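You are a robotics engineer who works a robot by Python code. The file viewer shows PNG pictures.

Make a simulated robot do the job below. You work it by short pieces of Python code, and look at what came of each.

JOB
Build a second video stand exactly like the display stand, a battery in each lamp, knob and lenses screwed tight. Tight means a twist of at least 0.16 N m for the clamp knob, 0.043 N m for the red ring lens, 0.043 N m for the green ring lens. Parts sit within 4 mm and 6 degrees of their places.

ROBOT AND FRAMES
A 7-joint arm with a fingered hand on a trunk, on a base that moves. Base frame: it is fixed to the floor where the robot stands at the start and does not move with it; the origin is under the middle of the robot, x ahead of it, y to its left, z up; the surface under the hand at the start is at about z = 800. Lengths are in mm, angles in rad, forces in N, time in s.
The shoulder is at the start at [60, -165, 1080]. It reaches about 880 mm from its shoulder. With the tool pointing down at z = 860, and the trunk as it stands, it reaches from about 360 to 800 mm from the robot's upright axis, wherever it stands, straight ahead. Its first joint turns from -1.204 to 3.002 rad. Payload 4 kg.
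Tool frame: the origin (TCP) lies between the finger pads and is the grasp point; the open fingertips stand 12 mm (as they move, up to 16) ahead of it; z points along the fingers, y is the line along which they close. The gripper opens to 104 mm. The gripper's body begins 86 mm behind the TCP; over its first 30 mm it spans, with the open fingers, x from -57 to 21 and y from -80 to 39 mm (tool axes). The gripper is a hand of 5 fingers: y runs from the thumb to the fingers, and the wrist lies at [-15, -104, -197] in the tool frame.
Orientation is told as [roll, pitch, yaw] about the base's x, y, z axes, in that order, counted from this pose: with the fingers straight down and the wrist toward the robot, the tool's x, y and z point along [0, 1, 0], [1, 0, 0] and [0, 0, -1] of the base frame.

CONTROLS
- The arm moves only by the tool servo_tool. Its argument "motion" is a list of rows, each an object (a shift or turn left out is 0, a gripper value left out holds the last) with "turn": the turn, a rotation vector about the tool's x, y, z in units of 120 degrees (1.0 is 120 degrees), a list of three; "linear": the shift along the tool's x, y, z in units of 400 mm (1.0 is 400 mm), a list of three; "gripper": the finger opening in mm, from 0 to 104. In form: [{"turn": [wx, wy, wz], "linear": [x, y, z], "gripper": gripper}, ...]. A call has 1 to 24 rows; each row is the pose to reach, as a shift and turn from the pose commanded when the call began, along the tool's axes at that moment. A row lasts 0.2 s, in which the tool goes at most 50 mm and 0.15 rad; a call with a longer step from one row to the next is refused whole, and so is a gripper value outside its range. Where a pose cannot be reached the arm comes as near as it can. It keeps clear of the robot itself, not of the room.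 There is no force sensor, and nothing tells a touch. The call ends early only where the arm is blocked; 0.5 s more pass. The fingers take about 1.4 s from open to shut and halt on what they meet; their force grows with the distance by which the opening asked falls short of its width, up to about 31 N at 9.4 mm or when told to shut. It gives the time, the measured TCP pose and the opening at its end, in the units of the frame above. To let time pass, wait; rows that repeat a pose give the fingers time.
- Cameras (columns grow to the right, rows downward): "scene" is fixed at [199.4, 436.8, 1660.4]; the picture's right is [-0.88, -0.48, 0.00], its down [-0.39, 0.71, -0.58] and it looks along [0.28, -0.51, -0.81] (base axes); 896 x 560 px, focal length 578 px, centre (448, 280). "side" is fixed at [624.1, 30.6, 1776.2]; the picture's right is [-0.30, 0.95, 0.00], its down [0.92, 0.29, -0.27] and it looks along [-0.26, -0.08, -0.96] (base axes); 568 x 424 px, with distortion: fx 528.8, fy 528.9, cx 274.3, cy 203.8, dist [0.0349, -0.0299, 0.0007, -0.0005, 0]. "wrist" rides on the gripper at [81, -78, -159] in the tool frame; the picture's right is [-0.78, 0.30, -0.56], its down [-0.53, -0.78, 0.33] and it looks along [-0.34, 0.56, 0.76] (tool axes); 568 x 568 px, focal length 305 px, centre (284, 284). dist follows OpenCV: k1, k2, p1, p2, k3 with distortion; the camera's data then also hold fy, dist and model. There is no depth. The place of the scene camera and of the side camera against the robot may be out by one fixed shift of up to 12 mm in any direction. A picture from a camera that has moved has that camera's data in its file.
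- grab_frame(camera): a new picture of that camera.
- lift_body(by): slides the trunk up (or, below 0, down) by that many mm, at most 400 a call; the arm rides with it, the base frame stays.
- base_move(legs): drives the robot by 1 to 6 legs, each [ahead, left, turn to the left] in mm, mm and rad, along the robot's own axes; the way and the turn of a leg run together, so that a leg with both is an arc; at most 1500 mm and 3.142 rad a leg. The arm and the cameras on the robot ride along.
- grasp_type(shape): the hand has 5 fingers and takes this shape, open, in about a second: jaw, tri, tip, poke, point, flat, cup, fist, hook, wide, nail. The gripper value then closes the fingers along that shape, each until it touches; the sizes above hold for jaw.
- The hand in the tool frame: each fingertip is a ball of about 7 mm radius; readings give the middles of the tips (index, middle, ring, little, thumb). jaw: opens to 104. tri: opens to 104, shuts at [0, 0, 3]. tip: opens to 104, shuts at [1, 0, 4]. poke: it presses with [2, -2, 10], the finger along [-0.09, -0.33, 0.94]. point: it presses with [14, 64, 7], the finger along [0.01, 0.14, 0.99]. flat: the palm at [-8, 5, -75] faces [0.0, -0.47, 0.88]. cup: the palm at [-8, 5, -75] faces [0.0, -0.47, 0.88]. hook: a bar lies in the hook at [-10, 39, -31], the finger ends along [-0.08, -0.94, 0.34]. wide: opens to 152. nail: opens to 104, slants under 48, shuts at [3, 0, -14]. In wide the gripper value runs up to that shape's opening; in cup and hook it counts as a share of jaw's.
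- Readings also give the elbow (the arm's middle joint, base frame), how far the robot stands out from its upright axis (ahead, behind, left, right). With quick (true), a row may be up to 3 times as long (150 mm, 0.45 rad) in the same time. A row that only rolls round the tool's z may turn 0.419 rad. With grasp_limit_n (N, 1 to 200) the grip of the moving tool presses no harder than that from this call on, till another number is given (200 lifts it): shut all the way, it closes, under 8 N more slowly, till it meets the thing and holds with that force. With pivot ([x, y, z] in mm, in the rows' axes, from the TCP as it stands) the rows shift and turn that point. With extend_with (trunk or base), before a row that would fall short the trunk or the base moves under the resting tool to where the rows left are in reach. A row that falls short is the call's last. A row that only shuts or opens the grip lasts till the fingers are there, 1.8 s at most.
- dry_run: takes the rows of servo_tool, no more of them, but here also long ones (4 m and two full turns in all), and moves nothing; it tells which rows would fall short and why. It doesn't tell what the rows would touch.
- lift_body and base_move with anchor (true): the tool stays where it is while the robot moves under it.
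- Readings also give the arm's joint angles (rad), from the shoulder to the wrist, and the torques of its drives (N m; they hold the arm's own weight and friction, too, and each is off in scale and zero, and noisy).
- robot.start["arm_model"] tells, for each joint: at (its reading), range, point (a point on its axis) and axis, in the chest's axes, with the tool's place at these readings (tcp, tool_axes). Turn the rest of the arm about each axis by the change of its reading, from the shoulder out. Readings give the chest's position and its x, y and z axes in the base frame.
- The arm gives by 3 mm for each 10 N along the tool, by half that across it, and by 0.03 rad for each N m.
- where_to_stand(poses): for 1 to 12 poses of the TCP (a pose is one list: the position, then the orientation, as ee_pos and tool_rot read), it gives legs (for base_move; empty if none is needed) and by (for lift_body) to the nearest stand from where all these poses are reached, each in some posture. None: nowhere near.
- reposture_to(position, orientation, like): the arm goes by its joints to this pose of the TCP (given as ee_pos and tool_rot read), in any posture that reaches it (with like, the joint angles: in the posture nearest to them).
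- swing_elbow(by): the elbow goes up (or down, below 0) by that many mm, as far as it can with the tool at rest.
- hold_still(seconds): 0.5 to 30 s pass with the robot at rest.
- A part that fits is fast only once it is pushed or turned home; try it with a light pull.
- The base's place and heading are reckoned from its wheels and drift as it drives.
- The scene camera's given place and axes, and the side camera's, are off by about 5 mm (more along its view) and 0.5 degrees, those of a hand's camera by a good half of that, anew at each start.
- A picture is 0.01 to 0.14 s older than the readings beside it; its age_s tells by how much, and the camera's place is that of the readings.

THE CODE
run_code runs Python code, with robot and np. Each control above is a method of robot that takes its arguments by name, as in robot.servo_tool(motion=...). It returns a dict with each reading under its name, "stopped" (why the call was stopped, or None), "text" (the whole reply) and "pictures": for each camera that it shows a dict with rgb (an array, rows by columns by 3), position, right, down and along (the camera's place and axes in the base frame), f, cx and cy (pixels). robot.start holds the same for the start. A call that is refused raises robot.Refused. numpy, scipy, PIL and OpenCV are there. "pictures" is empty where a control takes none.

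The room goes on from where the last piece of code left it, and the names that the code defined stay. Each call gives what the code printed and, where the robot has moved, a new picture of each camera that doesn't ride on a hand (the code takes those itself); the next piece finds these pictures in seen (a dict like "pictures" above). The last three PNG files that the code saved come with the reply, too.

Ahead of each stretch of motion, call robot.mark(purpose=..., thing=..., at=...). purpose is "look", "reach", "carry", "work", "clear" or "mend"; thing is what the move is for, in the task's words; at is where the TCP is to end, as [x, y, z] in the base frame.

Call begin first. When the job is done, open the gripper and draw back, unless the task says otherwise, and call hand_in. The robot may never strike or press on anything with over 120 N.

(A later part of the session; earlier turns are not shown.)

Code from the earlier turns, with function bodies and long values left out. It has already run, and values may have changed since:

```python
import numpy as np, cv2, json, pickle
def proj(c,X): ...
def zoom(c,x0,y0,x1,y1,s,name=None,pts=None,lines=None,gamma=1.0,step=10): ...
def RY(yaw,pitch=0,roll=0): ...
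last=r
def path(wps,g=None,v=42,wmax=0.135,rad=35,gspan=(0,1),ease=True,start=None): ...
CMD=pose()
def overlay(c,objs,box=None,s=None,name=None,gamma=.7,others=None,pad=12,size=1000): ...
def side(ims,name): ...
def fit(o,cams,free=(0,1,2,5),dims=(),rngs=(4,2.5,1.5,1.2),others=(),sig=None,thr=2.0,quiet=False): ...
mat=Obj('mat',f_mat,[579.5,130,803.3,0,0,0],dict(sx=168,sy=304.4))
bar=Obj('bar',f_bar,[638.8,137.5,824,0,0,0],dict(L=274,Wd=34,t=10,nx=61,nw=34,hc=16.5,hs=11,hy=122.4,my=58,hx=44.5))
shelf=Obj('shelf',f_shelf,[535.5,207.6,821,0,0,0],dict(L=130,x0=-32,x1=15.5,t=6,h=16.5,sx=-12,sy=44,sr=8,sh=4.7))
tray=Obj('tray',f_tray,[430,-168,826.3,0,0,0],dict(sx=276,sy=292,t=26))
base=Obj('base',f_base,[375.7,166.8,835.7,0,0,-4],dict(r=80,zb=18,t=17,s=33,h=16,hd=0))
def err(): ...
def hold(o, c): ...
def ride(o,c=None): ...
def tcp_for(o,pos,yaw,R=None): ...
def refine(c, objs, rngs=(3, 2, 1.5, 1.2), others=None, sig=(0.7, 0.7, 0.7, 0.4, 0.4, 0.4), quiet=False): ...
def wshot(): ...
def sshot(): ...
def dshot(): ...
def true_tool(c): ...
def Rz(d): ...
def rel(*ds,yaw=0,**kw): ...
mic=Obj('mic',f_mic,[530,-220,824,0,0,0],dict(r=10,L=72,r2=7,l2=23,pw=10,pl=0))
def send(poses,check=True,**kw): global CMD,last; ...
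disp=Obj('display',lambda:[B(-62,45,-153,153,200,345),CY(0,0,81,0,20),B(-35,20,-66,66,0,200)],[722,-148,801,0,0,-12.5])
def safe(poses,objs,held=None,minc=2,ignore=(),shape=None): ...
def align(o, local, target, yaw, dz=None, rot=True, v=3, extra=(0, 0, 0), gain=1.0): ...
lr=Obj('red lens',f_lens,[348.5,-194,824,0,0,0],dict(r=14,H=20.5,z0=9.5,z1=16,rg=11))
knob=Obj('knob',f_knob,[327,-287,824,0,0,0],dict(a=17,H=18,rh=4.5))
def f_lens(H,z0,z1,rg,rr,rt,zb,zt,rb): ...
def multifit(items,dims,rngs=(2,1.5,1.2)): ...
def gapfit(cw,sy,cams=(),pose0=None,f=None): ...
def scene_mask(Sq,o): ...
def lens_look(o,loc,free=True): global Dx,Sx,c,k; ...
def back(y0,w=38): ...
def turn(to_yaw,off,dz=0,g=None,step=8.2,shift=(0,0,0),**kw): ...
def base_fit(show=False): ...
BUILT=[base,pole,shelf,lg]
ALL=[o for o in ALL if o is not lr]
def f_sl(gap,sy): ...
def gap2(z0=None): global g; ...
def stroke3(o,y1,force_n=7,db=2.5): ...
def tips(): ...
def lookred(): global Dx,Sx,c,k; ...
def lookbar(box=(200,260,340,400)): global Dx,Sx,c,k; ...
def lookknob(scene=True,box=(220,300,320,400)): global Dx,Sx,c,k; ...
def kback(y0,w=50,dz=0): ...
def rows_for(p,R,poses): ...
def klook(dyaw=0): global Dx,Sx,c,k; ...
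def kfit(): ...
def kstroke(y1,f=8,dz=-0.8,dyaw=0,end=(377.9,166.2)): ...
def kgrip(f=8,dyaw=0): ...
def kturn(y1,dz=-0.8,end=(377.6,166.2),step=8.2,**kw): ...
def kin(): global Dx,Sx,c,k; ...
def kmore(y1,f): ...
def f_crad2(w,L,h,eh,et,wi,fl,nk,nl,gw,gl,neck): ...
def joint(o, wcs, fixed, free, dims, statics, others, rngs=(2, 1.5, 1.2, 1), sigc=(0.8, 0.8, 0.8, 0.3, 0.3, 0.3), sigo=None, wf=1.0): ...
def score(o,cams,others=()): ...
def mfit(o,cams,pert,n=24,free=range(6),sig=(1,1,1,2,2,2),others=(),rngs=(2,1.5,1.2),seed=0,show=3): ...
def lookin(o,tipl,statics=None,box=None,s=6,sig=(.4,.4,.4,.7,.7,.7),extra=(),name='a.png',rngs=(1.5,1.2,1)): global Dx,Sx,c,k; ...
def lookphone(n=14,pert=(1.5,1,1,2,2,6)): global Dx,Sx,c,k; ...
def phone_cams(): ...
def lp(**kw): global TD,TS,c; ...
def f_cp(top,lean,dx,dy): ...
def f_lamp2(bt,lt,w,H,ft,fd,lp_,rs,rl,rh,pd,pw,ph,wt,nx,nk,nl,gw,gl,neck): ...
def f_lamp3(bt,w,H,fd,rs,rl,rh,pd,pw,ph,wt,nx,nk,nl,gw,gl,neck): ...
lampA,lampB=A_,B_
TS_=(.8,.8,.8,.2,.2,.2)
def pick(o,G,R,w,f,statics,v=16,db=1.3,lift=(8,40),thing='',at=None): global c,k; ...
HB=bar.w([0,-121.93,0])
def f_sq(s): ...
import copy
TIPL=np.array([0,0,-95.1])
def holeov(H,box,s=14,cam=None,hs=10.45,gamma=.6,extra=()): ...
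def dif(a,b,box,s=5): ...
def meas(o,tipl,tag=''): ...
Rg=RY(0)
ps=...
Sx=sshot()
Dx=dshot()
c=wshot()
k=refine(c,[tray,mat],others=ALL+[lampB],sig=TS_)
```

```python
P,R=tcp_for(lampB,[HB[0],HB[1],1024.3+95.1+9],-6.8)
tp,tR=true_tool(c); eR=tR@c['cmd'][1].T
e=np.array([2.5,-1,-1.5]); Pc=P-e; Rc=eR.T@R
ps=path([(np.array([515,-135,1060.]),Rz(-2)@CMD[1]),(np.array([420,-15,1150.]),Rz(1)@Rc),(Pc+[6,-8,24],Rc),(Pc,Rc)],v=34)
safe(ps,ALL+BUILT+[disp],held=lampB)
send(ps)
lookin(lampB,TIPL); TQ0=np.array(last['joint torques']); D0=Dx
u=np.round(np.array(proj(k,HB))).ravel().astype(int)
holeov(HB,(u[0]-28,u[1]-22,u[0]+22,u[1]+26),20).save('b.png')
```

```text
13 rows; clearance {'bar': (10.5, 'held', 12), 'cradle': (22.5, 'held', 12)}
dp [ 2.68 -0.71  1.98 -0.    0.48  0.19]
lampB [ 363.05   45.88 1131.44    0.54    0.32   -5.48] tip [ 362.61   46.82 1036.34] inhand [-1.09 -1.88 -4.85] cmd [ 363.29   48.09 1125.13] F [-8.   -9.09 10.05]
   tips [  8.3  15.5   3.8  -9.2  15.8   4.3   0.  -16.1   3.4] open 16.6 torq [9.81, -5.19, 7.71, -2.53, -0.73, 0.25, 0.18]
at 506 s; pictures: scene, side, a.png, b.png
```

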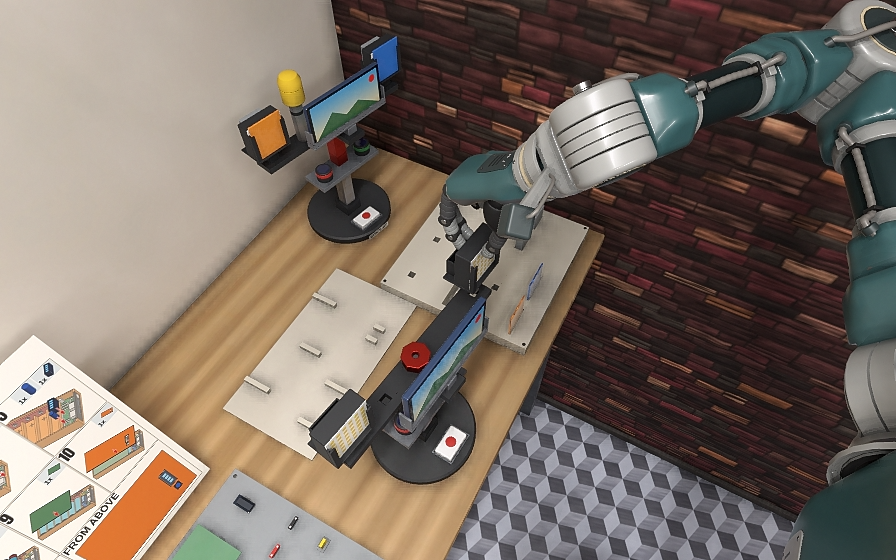

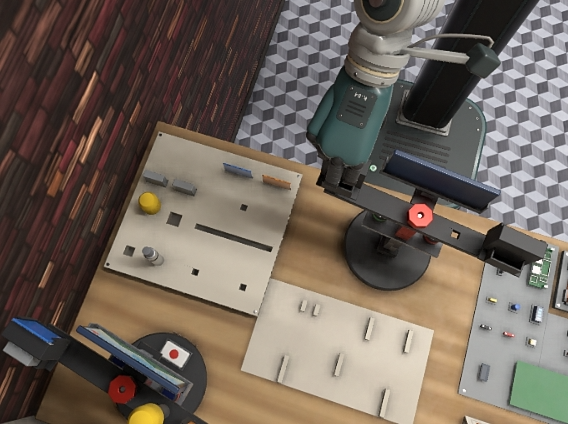

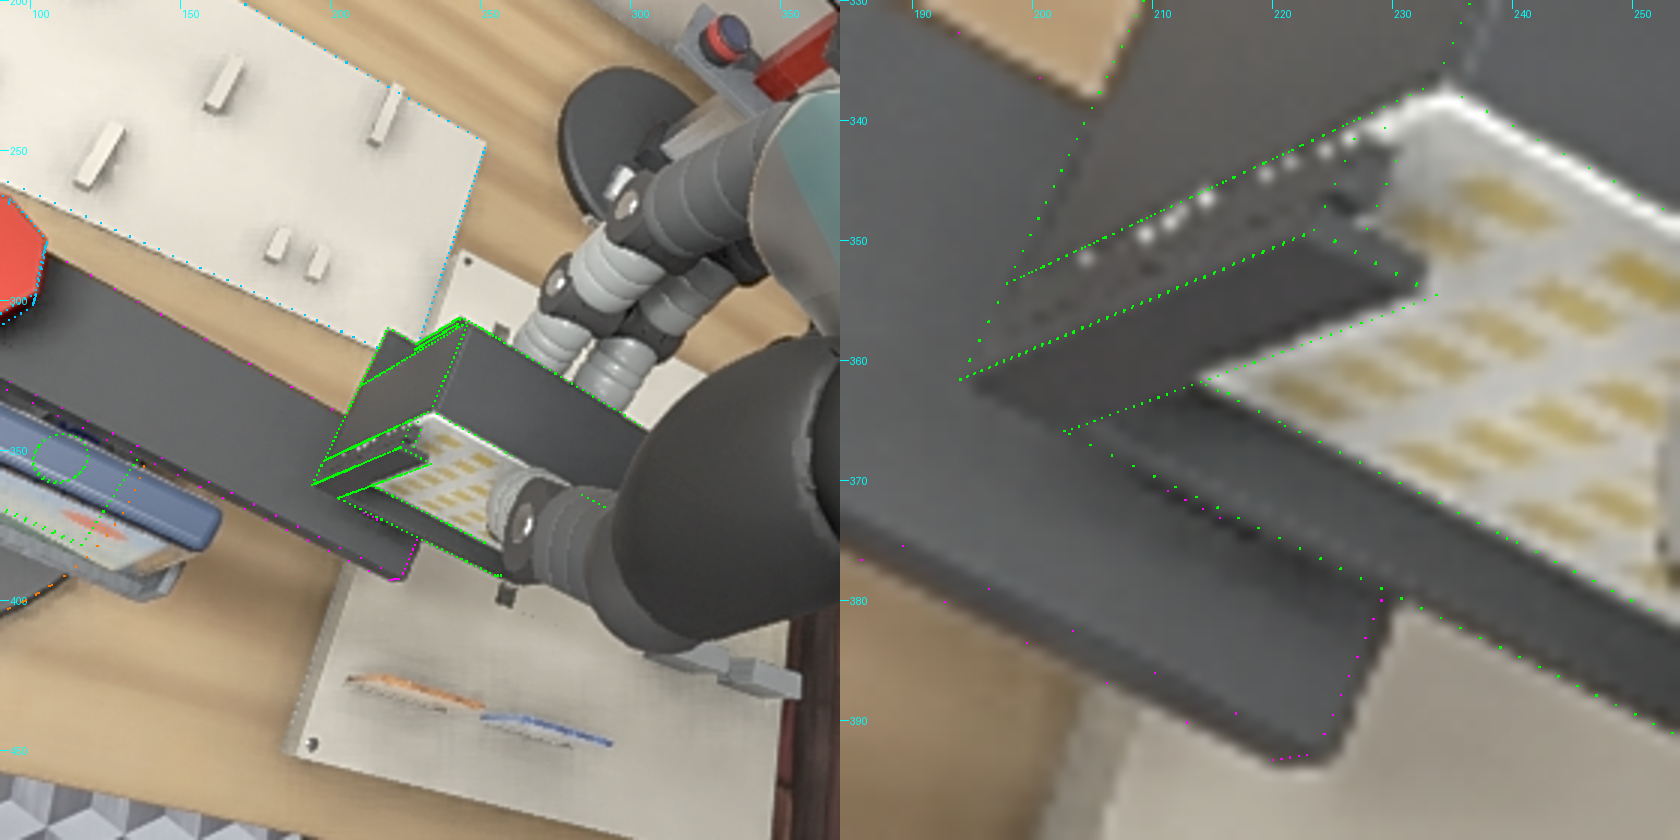

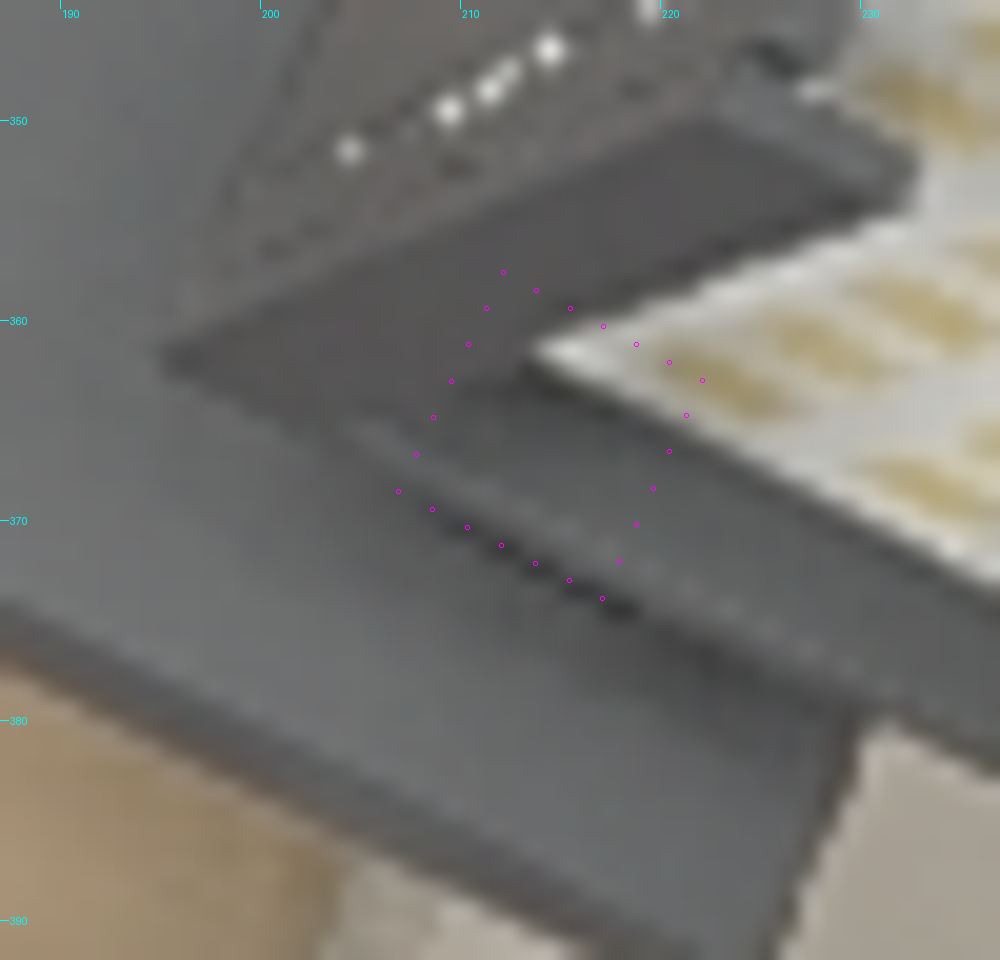

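```python
b2=copy.deepcopy(bar); oth=[o for o in BUILT if o is not bar]+[lampB]
fit(b2,[k],free=[0,1,5],rngs=(2,1.5,1.2),sig=[1,1,1],others=oth+[b2]); print(b2.w([0,-121.93,0]))
b3=copy.deepcopy(bar); fit(b3,[Sx,Dx],free=[0,1,5],rngs=(2,1.5,1.2),sig=[1,1,1],others=oth+[b3]); print(b3.w([0,-121.93,0]))
u=np.round(np.array(proj(Sx,HB))).ravel().astype(int)
side([overlay(Sx,[lampB,bar],(u[0]-30,u[1]-50,u[0]+30,u[1]+20),14,gamma=.6),zoom(Sx,u[0]-30,u[1]-50,u[0]+30,u[1]+20,14,gamma=.6)],'a.png')
```

```text
bar [ 378.19  167.81 1024.3     0.      0.     -6.65] {'L': 279.37, 'Wd': 33.65, 't': 9.7, 'nx': 59.7, 'nw': 33.84, 'hc': 16.31, 'hs': 10.45, 'hy': 121.93, 'my': 57.97, 'hx': 43.95} sd [0.12 0.18 0.13] [('wr', 134, 0.32)]
[ 364.08   46.7  1024.3 ]
bar [ 377.96  167.83 1024.3     0.      0.     -6.86] {'L': 279.37, 'Wd': 33.65, 't': 9.7, 'nx': 59.7, 'nw': 33.84, 'hc': 16.31, 'hs': 10.45, 'hy': 121.93, 'my': 57.97, 'hx': 43.95} sd [0.13 0.18 0.09] [('sc', 151, 0.25), ('si', 130, 0.4)]
[ 363.4    46.77 1024.3 ]
at 506 s; pictures: a.png
```

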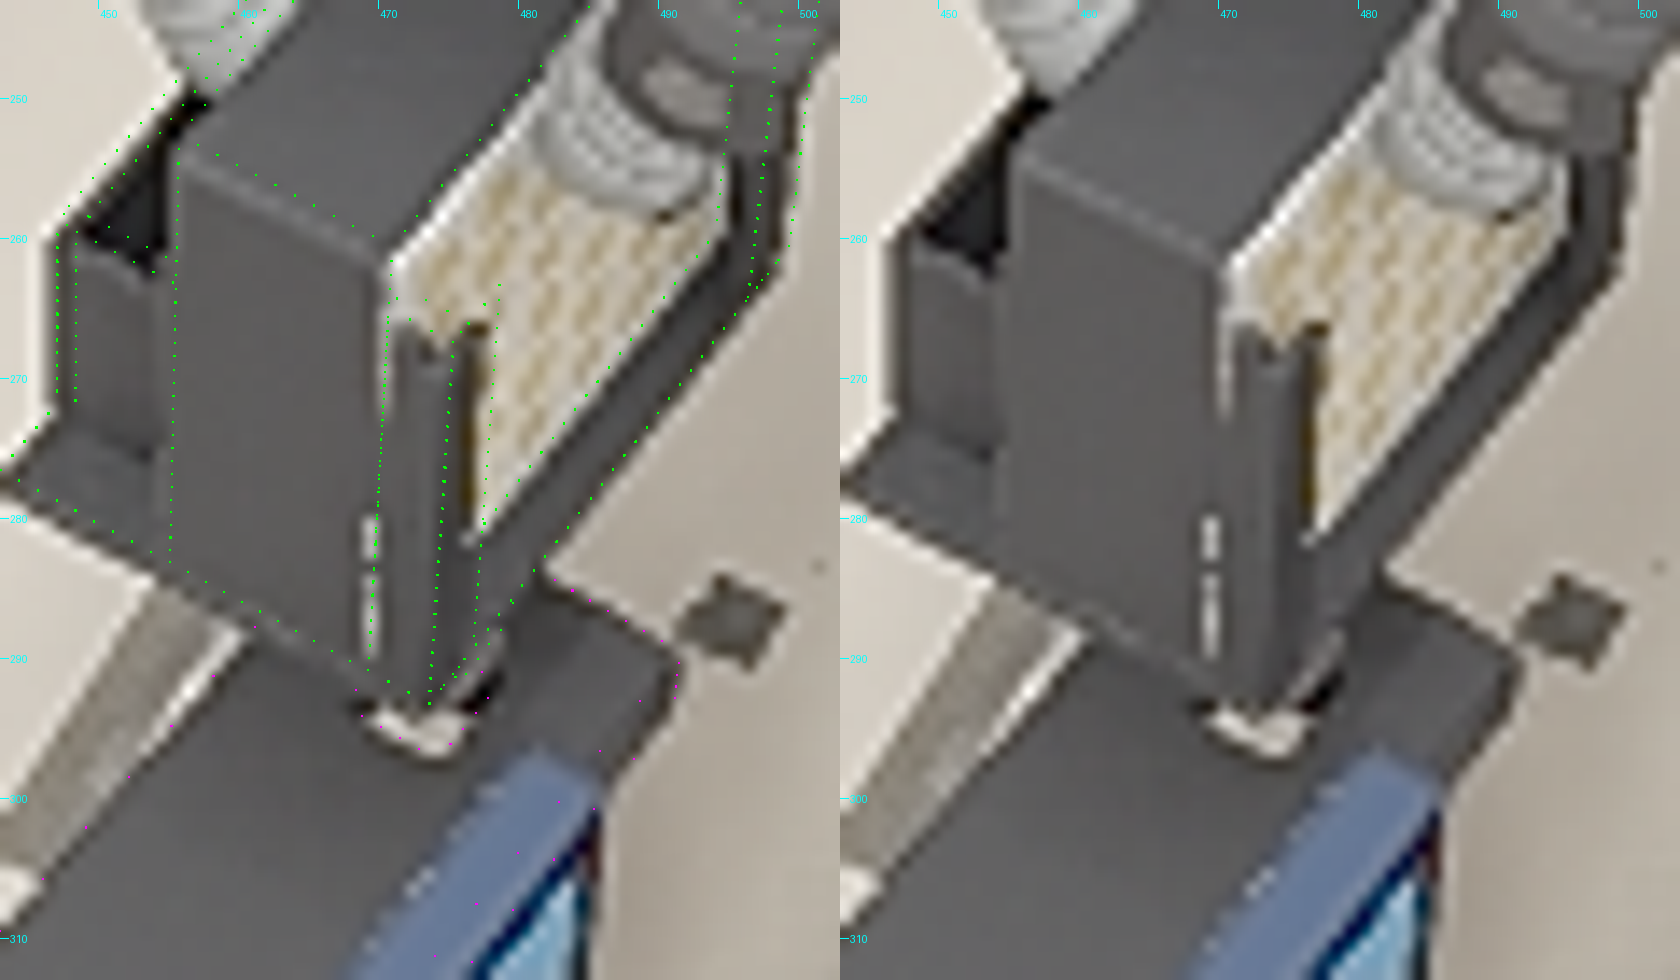

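```python
l2=copy.deepcopy(lampB); fit(l2,[k,Sx],free=range(6),rngs=(2,1.5,1.2,1),sig=[2,2,2,1,1,1],others=BUILT); print(l2.w(TIPL))
l3=copy.deepcopy(lampB); fit(l3,[Sx],free=[0,1,5],rngs=(2,1.5,1.2,1),sig=[2,2,2],others=BUILT); print(l3.w(TIPL))
lA=copy.deepcopy(lampA); fit(lA,[Sx,Dx],free=range(6),rngs=(2,1.5,1.2,1),sig=[2,2,2,1,1,1],others=[o for o in BUILT if o is not lampA]+[lA]); print(lA.w(TIPL))
```

```text
lampB [ 363.53   45.25 1130.03    0.89    0.51   -5.53] {'bt': 20.24, 'w': 59.39, 'H': 58.67, 'fd': 6.17, 'rs': 2.39, 'rl': 6.93, 'rh': 50.62, 'pd': 17.61, 'pw': 42.07, 'ph': 25.83, 'wt': 1.94, 'nx': 0.0, 'nk': 16.69, 'nl': 19.72, 'gw': 9.8, 'gl': 16.7, 'neck': 1.0} sd [0.16 0.2  0.4  0.16 0.11 0.08] [('wr', 652, 0.18), ('sc', 521, 0.34)]
[ 362.84   46.79 1034.94]
lampB [ 362.63   48.39 1131.44    0.54    0.32   -5.58] {'bt': 20.24, 'w': 59.39, 'H': 58.67, 'fd': 6.17, 'rs': 2.39, 'rl': 6.93, 'rh': 50.62, 'pd': 17.61, 'pw': 42.07, 'ph': 25.83, 'wt': 1.94, 'nx': 0.0, 'nk': 16.69, 'nl': 19.72, 'gw': 9.8, 'gl': 16.7, 'neck': 1.0} sd [0.06 0.13 0.15] [('sc', 570, 0.17)]
[ 362.19   49.33 1036.34]
lampA [ 392.15  287.87 1103.47   -0.89   -0.35   -8.18] {'bt': 20.24, 'w': 59.39, 'H': 58.67, 'fd': 6.17, 'rs': 2.39, 'rl': 6.93, 'rh': 50.62, 'pd': 17.61, 'pw': 42.07, 'ph': 25.83, 'wt': 1.94, 'nx': 0.0, 'nk': 16.69, 'nl': 19.72, 'gw': 9.8, 'gl': 16.7, 'neck': 1.0} sd [0.1  0.13 0.14 0.2  0.13 0.14] [('sc', 586, 0.15), ('si', 353, 0.17)]
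[ 392.51  286.32 1008.38]
at 506 s; pictures: none, as the robot has not moved
```

```python
lampB.pose=l2.pose.copy(); hold(lampB,c)
align(lampB,TIPL,np.array([363.8,46.1]),-6.8,[-4,-8.5],v=4)
lookin(lampB,TIPL,sig=(.3,.3,.3,.5,.5,.5))
l2=copy.deepcopy(lampB); fit(l2,[k,Sx],free=range(6),rngs=(2,1.5,1.2,1),sig=[2,2,2,1,1,1],others=BUILT); print(l2.w(TIPL))
```

```text
in hand lampB [-1.68 -1.32 -3.44] [ 0.53 -0.01  0.87]
correct [0.32 0.77 0.  ] [-0.94 -0.41 -1.26]
 t 507.3 pos [ 364.3   50.4 1118.4] rpy [-0.23 -0.46 -8.08] | meas-cmd [0.68 1.54 1.77] [ 0.22  0.12 -0.03] | open 16.6 elbow [81.4, -215.5, 1289.3]
dp [ 1.55 -0.09 -0.96  0.08  0.13 -0.  ]
lampB [ 364.14   48.81 1121.82    0.3    -0.66   -7.21] tip [ 365.3    49.17 1026.73] inhand [-1.33 -1.73 -4.68] cmd [ 363.62   48.86 1116.63] F [-1.07  0.21  2.3 ]
   tips [  8.3  15.5   3.8  -9.2  15.8   4.3   0.  -16.1   3.4] open 16.6 torq [9.0, -5.16, 6.93, -2.72, -0.62, 0.18, 0.08]
lampB [ 364.07   49.1  1122.09    0.05   -0.63   -7.21] {'bt': 20.24, 'w': 59.39, 'H': 58.67, 'fd': 6.17, 'rs': 2.39, 'rl': 6.93, 'rh': 50.62, 'pd': 17.61, 'pw': 42.07, 'ph': 25.83, 'wt': 1.94, 'nx': 0.0, 'nk': 16.69, 'nl': 19.72, 'gw': 9.8, 'gl': 16.7, 'neck': 1.0} sd [0.13 0.17 0.29 0.14 0.09 0.07] [('wr', 660, 0.13), ('sc', 552, 0.16)]
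[ 365.12   49.05 1027.  ]
at 507 s; pictures: scene, side, a.png
```

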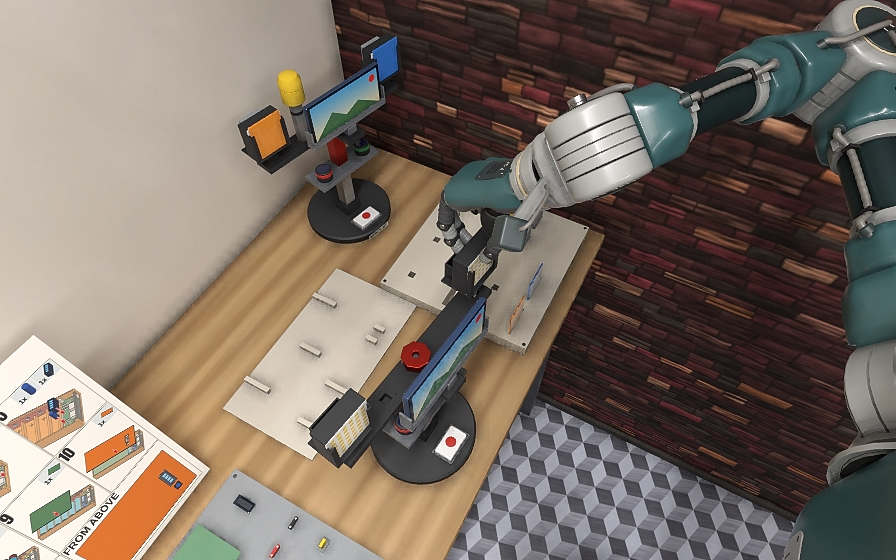

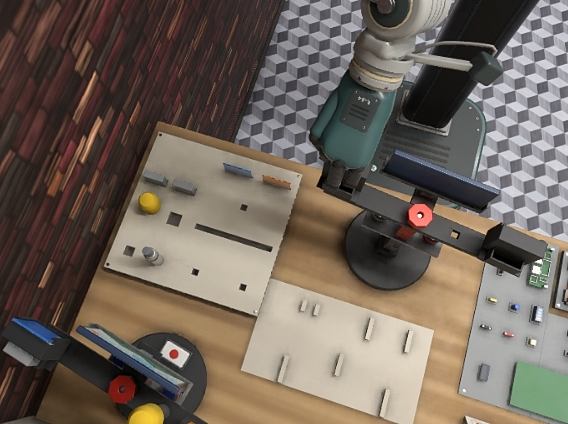

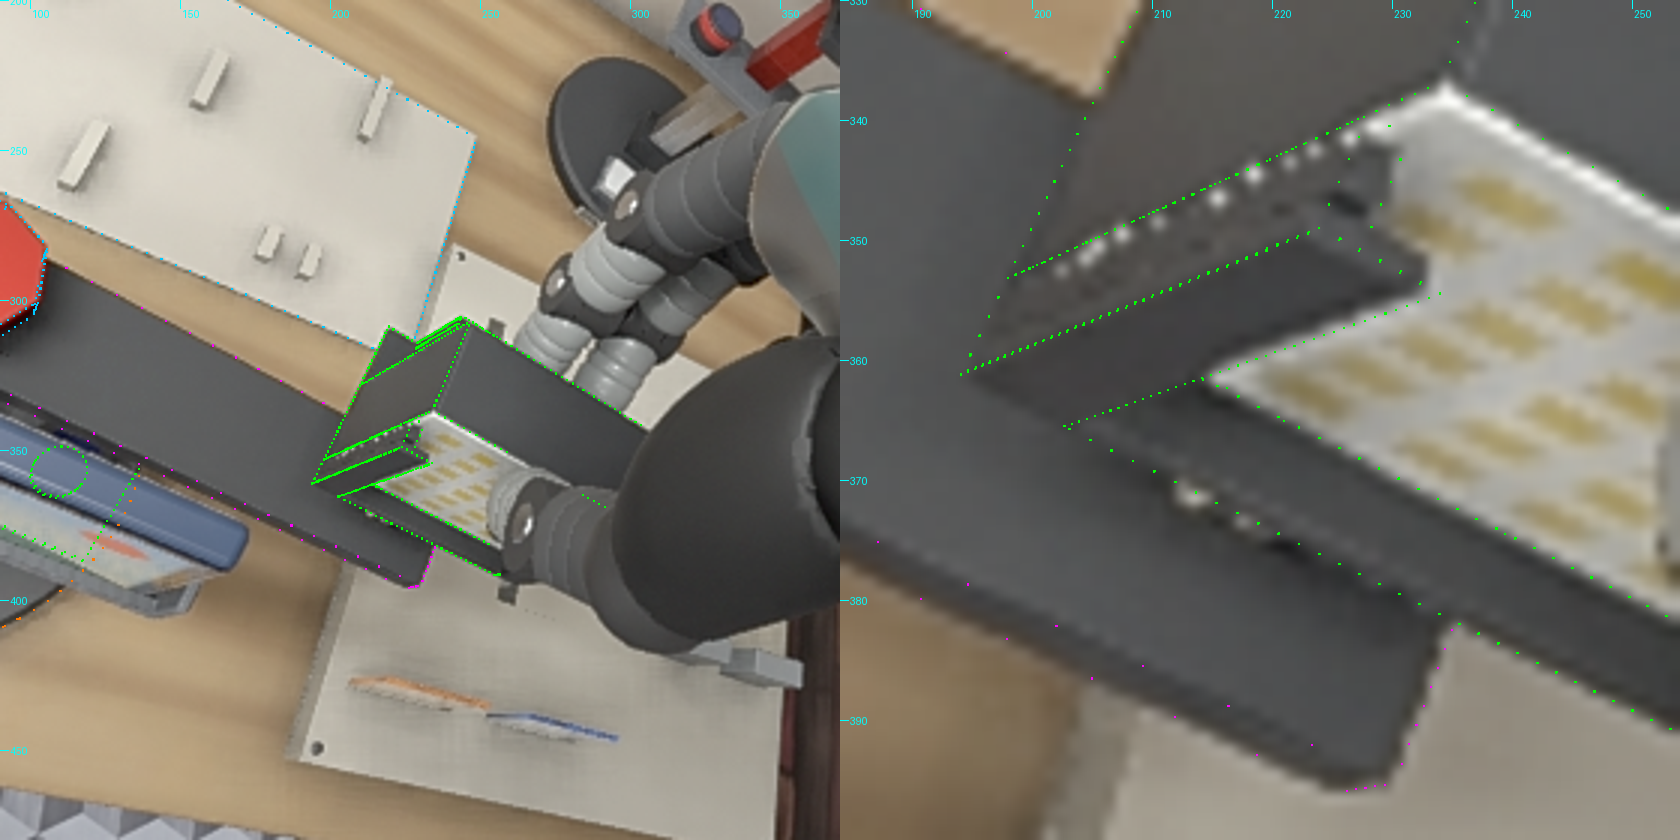

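```python
lampB.pose=l2.pose.copy(); hold(lampB,c)
align(lampB,TIPL,np.array([363.9,46.3]),-6.8,[-1.3],rot=False,v=3)
def look2(o,tipl):
    lookin(o,tipl,sig=(.3,.3,.3,.5,.5,.5))
    fit(o,[k,Sx],free=range(6),rngs=(1.5,1.2,1),sig=[1,1,1,1,1,1],others=BUILT,quiet=True); print('joint',o.pose,'tip',o.w(tipl))
look2(lampB,TIPL)
```

```text
in hand lampB [-1.06 -1.85 -4.95] [ 0.25 -0.27  0.85]
correct [-1.22 -2.75  0.  ] [0. 0. 0.]
 t 508.0 pos [ 363.1   48.  1117.7] rpy [-0.11 -0.57 -8.08] | meas-cmd [0.7  1.89 2.37] [ 0.32 -0.01 -0.03] | open 16.7 elbow [79.9, -216.9, 1288.5]
dp [ 1.94  0.63 -0.4  -0.01  0.06  0.  ]
lampB [ 363.19   46.96 1121.85    1.38   -1.01   -7.15] tip [ 365.13   49.02 1026.79] inhand [-1.32 -1.81 -5.14] cmd [ 362.4    46.11 1115.33] F [1.07 0.08 4.92]
   tips [  8.   15.5   4.   -9.2  15.8   4.3   0.  -16.1   3.4] open 16.7 torq [7.81, -5.04, 5.56, -1.8, -0.11, -0.01, 0.04]
joint [ 363.29   46.94 1121.78    1.36   -0.92   -7.12] tip [ 365.09   48.99 1026.72]
at 508 s; pictures: scene, side, a.png
```

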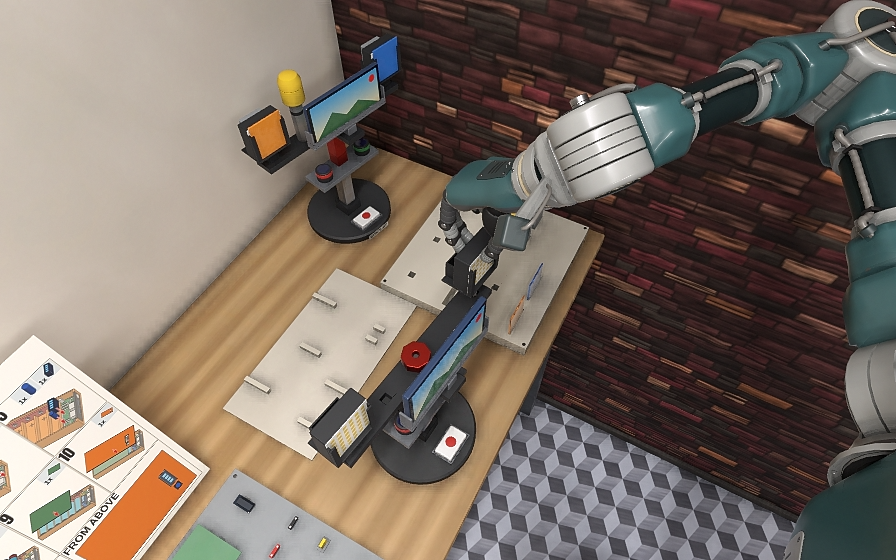

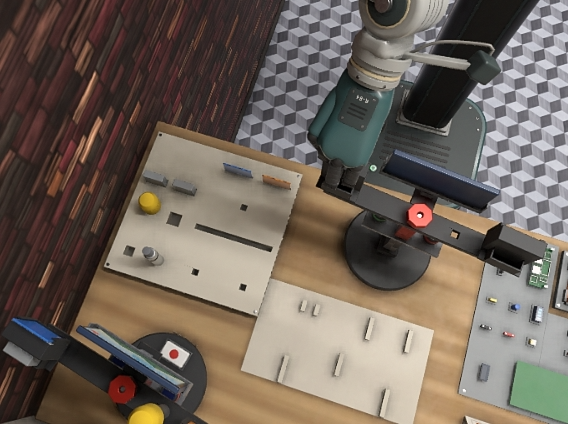

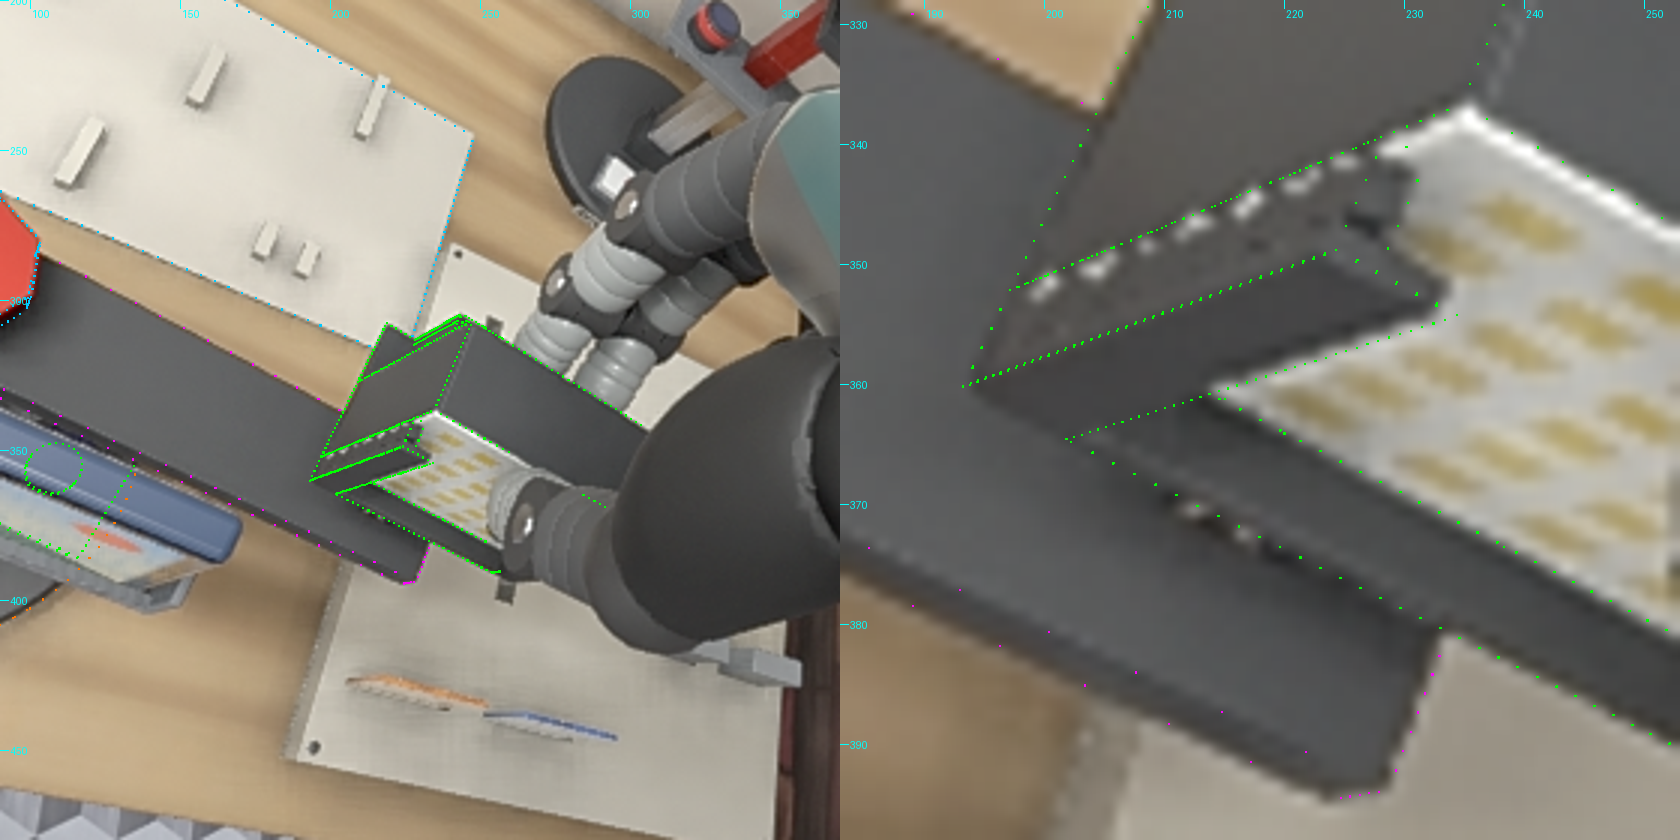

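```python
robot.mark(purpose='mend',thing='lamp',at=[365.0,46.0,1120.0])
rel((0,0,5),v=4)
look2(lampB,TIPL)
```

```text
t 508.7 pos [ 364.3   46.5 1120.2] rpy [-0.23 -0.34 -8.08] | meas-cmd [ 1.9   0.39 -0.13] [ 0.24  0.23 -0.03] | open 16.6 elbow [78.3, -216.1, 1289.4]
dp [ 0.51 -0.77 -1.76  0.18  0.07 -0.02]
lampB [ 362.95   45.26 1122.94    0.31   -0.64   -7.02] tip [ 364.06   45.64 1027.85] inhand [-1.19 -1.95 -4.9 ] cmd [ 362.4    46.11 1120.33] F [-0.44 -0.68 -0.98]
   tips [  8.   15.5   4.   -9.2  15.8   4.3   0.  -16.1   3.4] open 16.6 torq [10.66, -5.87, 7.77, -2.74, -0.68, 0.11, 0.18]
joint [ 363.48   44.89 1121.93    0.35   -0.39   -6.91] tip [ 364.2    45.39 1026.84]
at 509 s; pictures: scene, side, a.png
```

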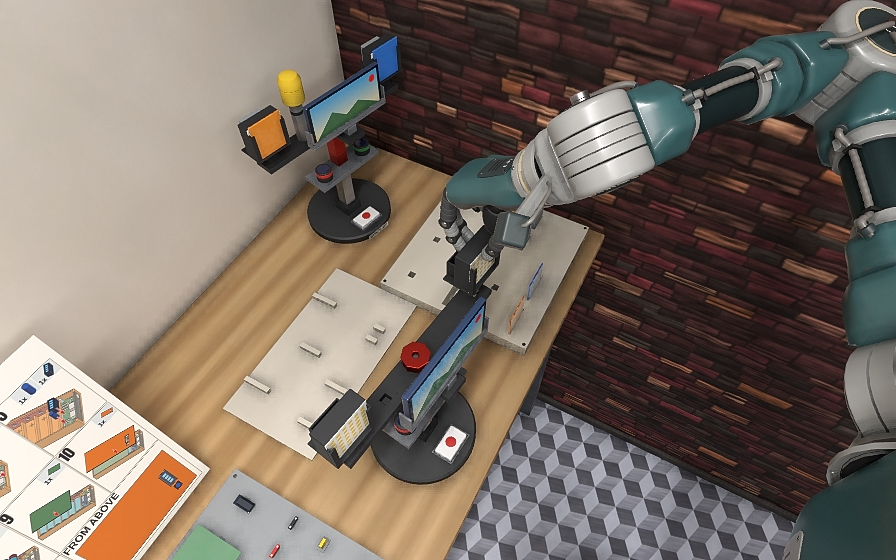

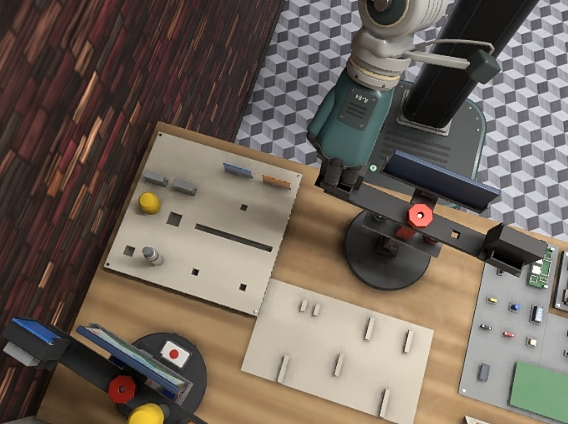

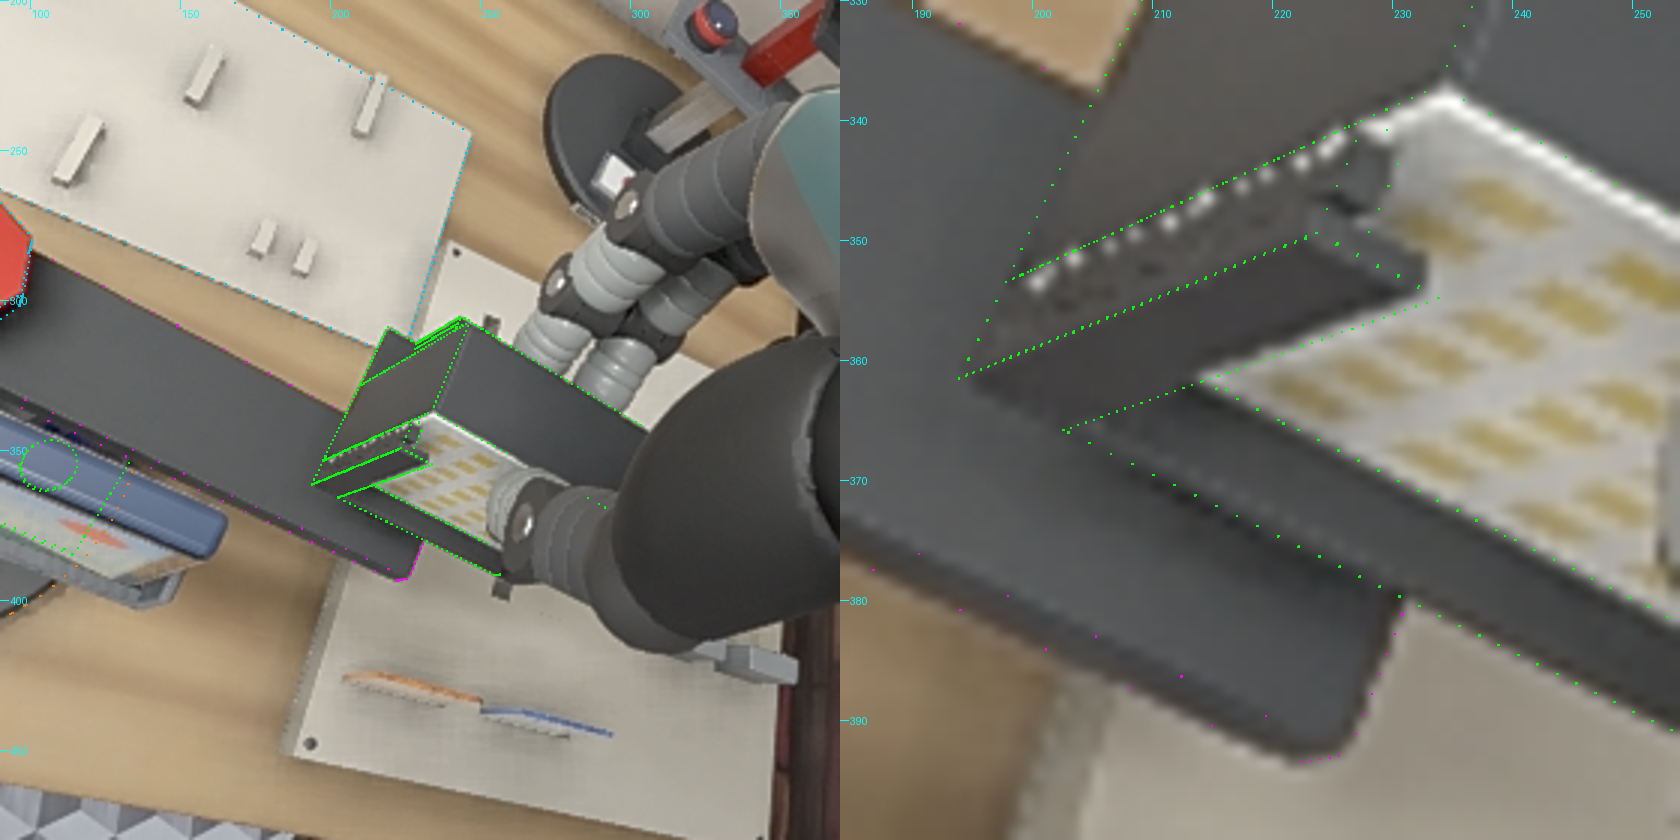

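```python
robot.mark(purpose='carry',thing='lamp',at=[365.0,47.0,1098.5])
rel((-.1,.4,-2),(-.1,.4,-7),v=3)
look2(lampB,TIPL)
```

```text
t 509.6 pos [ 364.3   47.8 1114.3] rpy [-0.23 -0.34 -8.08] | meas-cmd [2.   1.29 0.97] [ 0.24  0.23 -0.03] | open 16.6 elbow [78.1, -215.4, 1286.9]
dp [ 0.92 -0.77 -0.71  0.18  0.08  0.01]
lampB [ 363.21   45.81 1118.01    0.55   -0.5    -7.11] tip [ 364.15   46.6  1022.91] inhand [-1.11 -2.   -4.92] cmd [ 362.3    46.51 1113.33] F [ 0.77  0.62 -0.48]
   tips [  8.   15.5   4.   -9.2  15.8   4.3   0.  -16.1   3.4] open 16.6 torq [9.94, -4.81, 7.69, -2.39, -0.84, 0.29, 0.18]
joint [ 364.     45.03 1116.5     0.88   -0.13   -6.99] tip [ 364.4    46.46 1021.41]
at 510 s; pictures: scene, side, a.png
```

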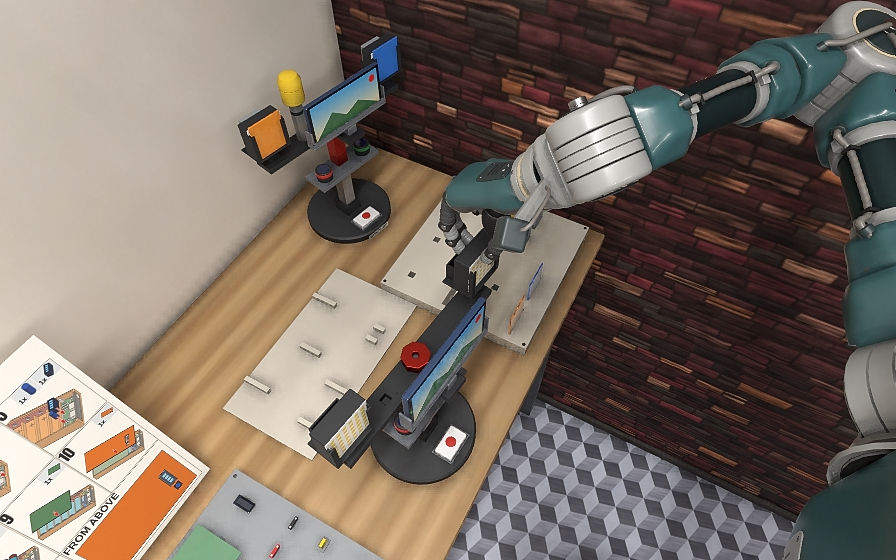

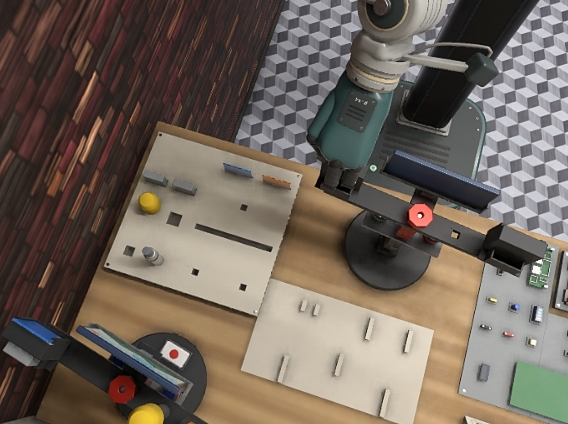

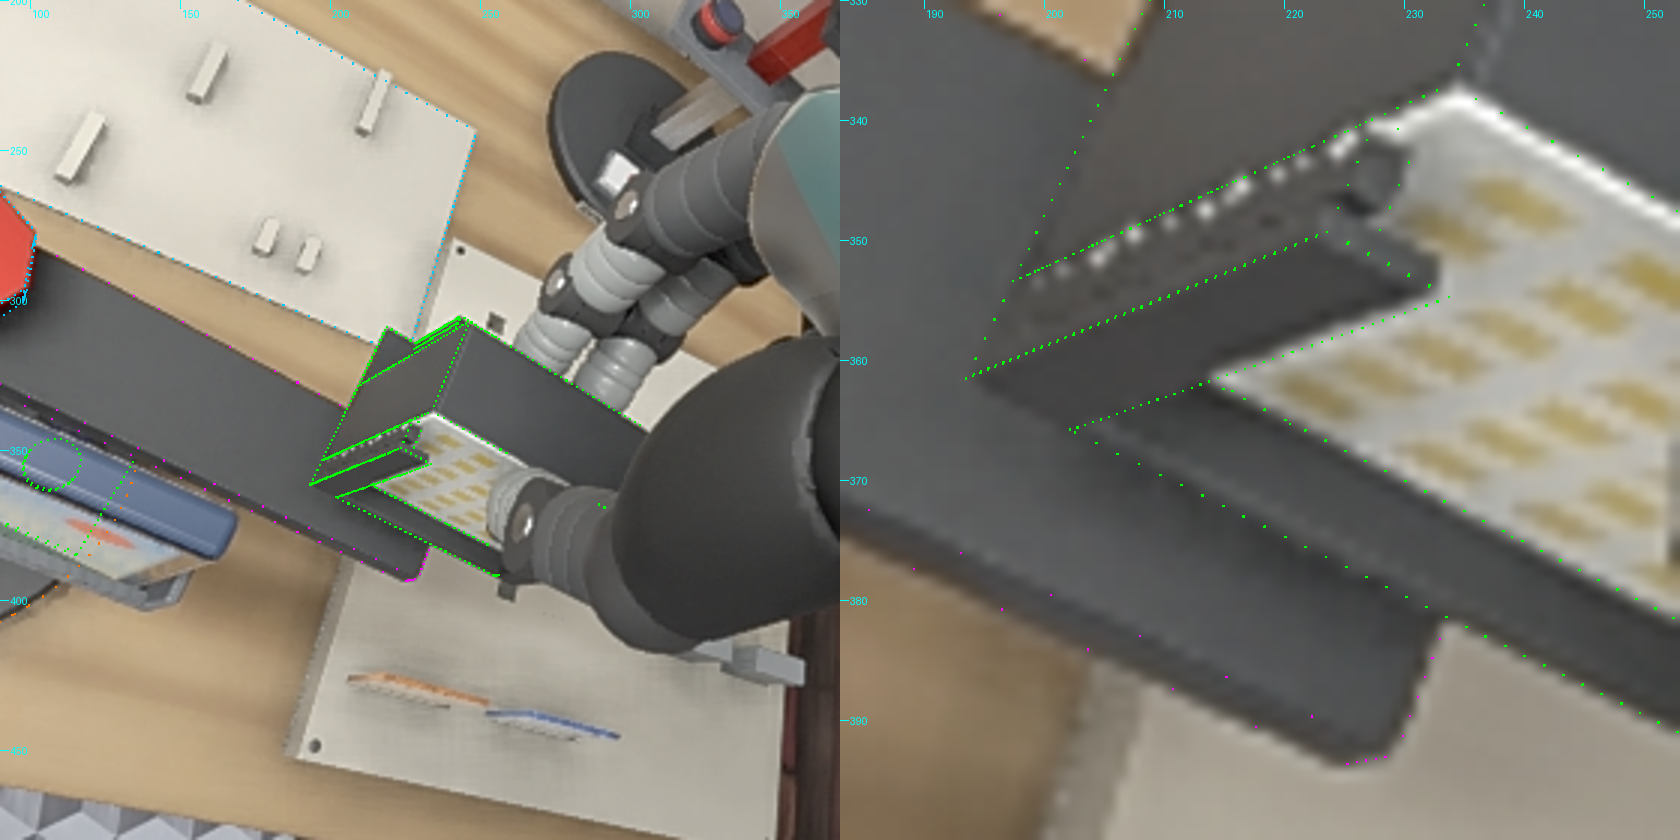

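```python
robot.mark(purpose='work',thing='lamp',at=[365.0,47.0,1098.5])
rel((0,.4,-8),(.1,.5,-14),(.4,.5,-21.8),v=3.5)
look2(lampB,TIPL); print('knob',dif(D0,Dx,(400,196,440,236)),'lampA',dif(D0,Dx,(480,215,550,280)))
```

```text
t 511.5 pos [ 364.1   47.1 1099.3] rpy [-0.17 -0.86 -8.02] | meas-cmd [1.4  0.09 7.77] [ 0.22 -0.28  0.03] | open 17.2 elbow [80.7, -215.0, 1280.4]
dp [ 0.67  0.95 -1.13  0.03  0.    0.03]
lampB [ 362.73   47.17 1104.      0.13   -0.83   -7.17] tip [ 364.13   47.21 1008.91] inhand [-1.4  -2.03 -6.11] cmd [ 362.7    47.01 1091.53] F [ 0.41  0.73 14.33]
   tips [  8.   15.5   4.   -8.9  16.1   3.    0.  -16.1   3.4] open 17.2 torq [3.75, -4.41, 2.17, -1.32, 0.34, -0.23, 0.09]
joint [ 363.05   47.02 1103.56    0.07   -0.7    -7.06] tip [ 364.22   47.   1008.46]
knob (-0.0, 0.11, 0.99) lampA (-0.41, -0.07, 1.02)
at 512 s; pictures: scene, side, a.png
```

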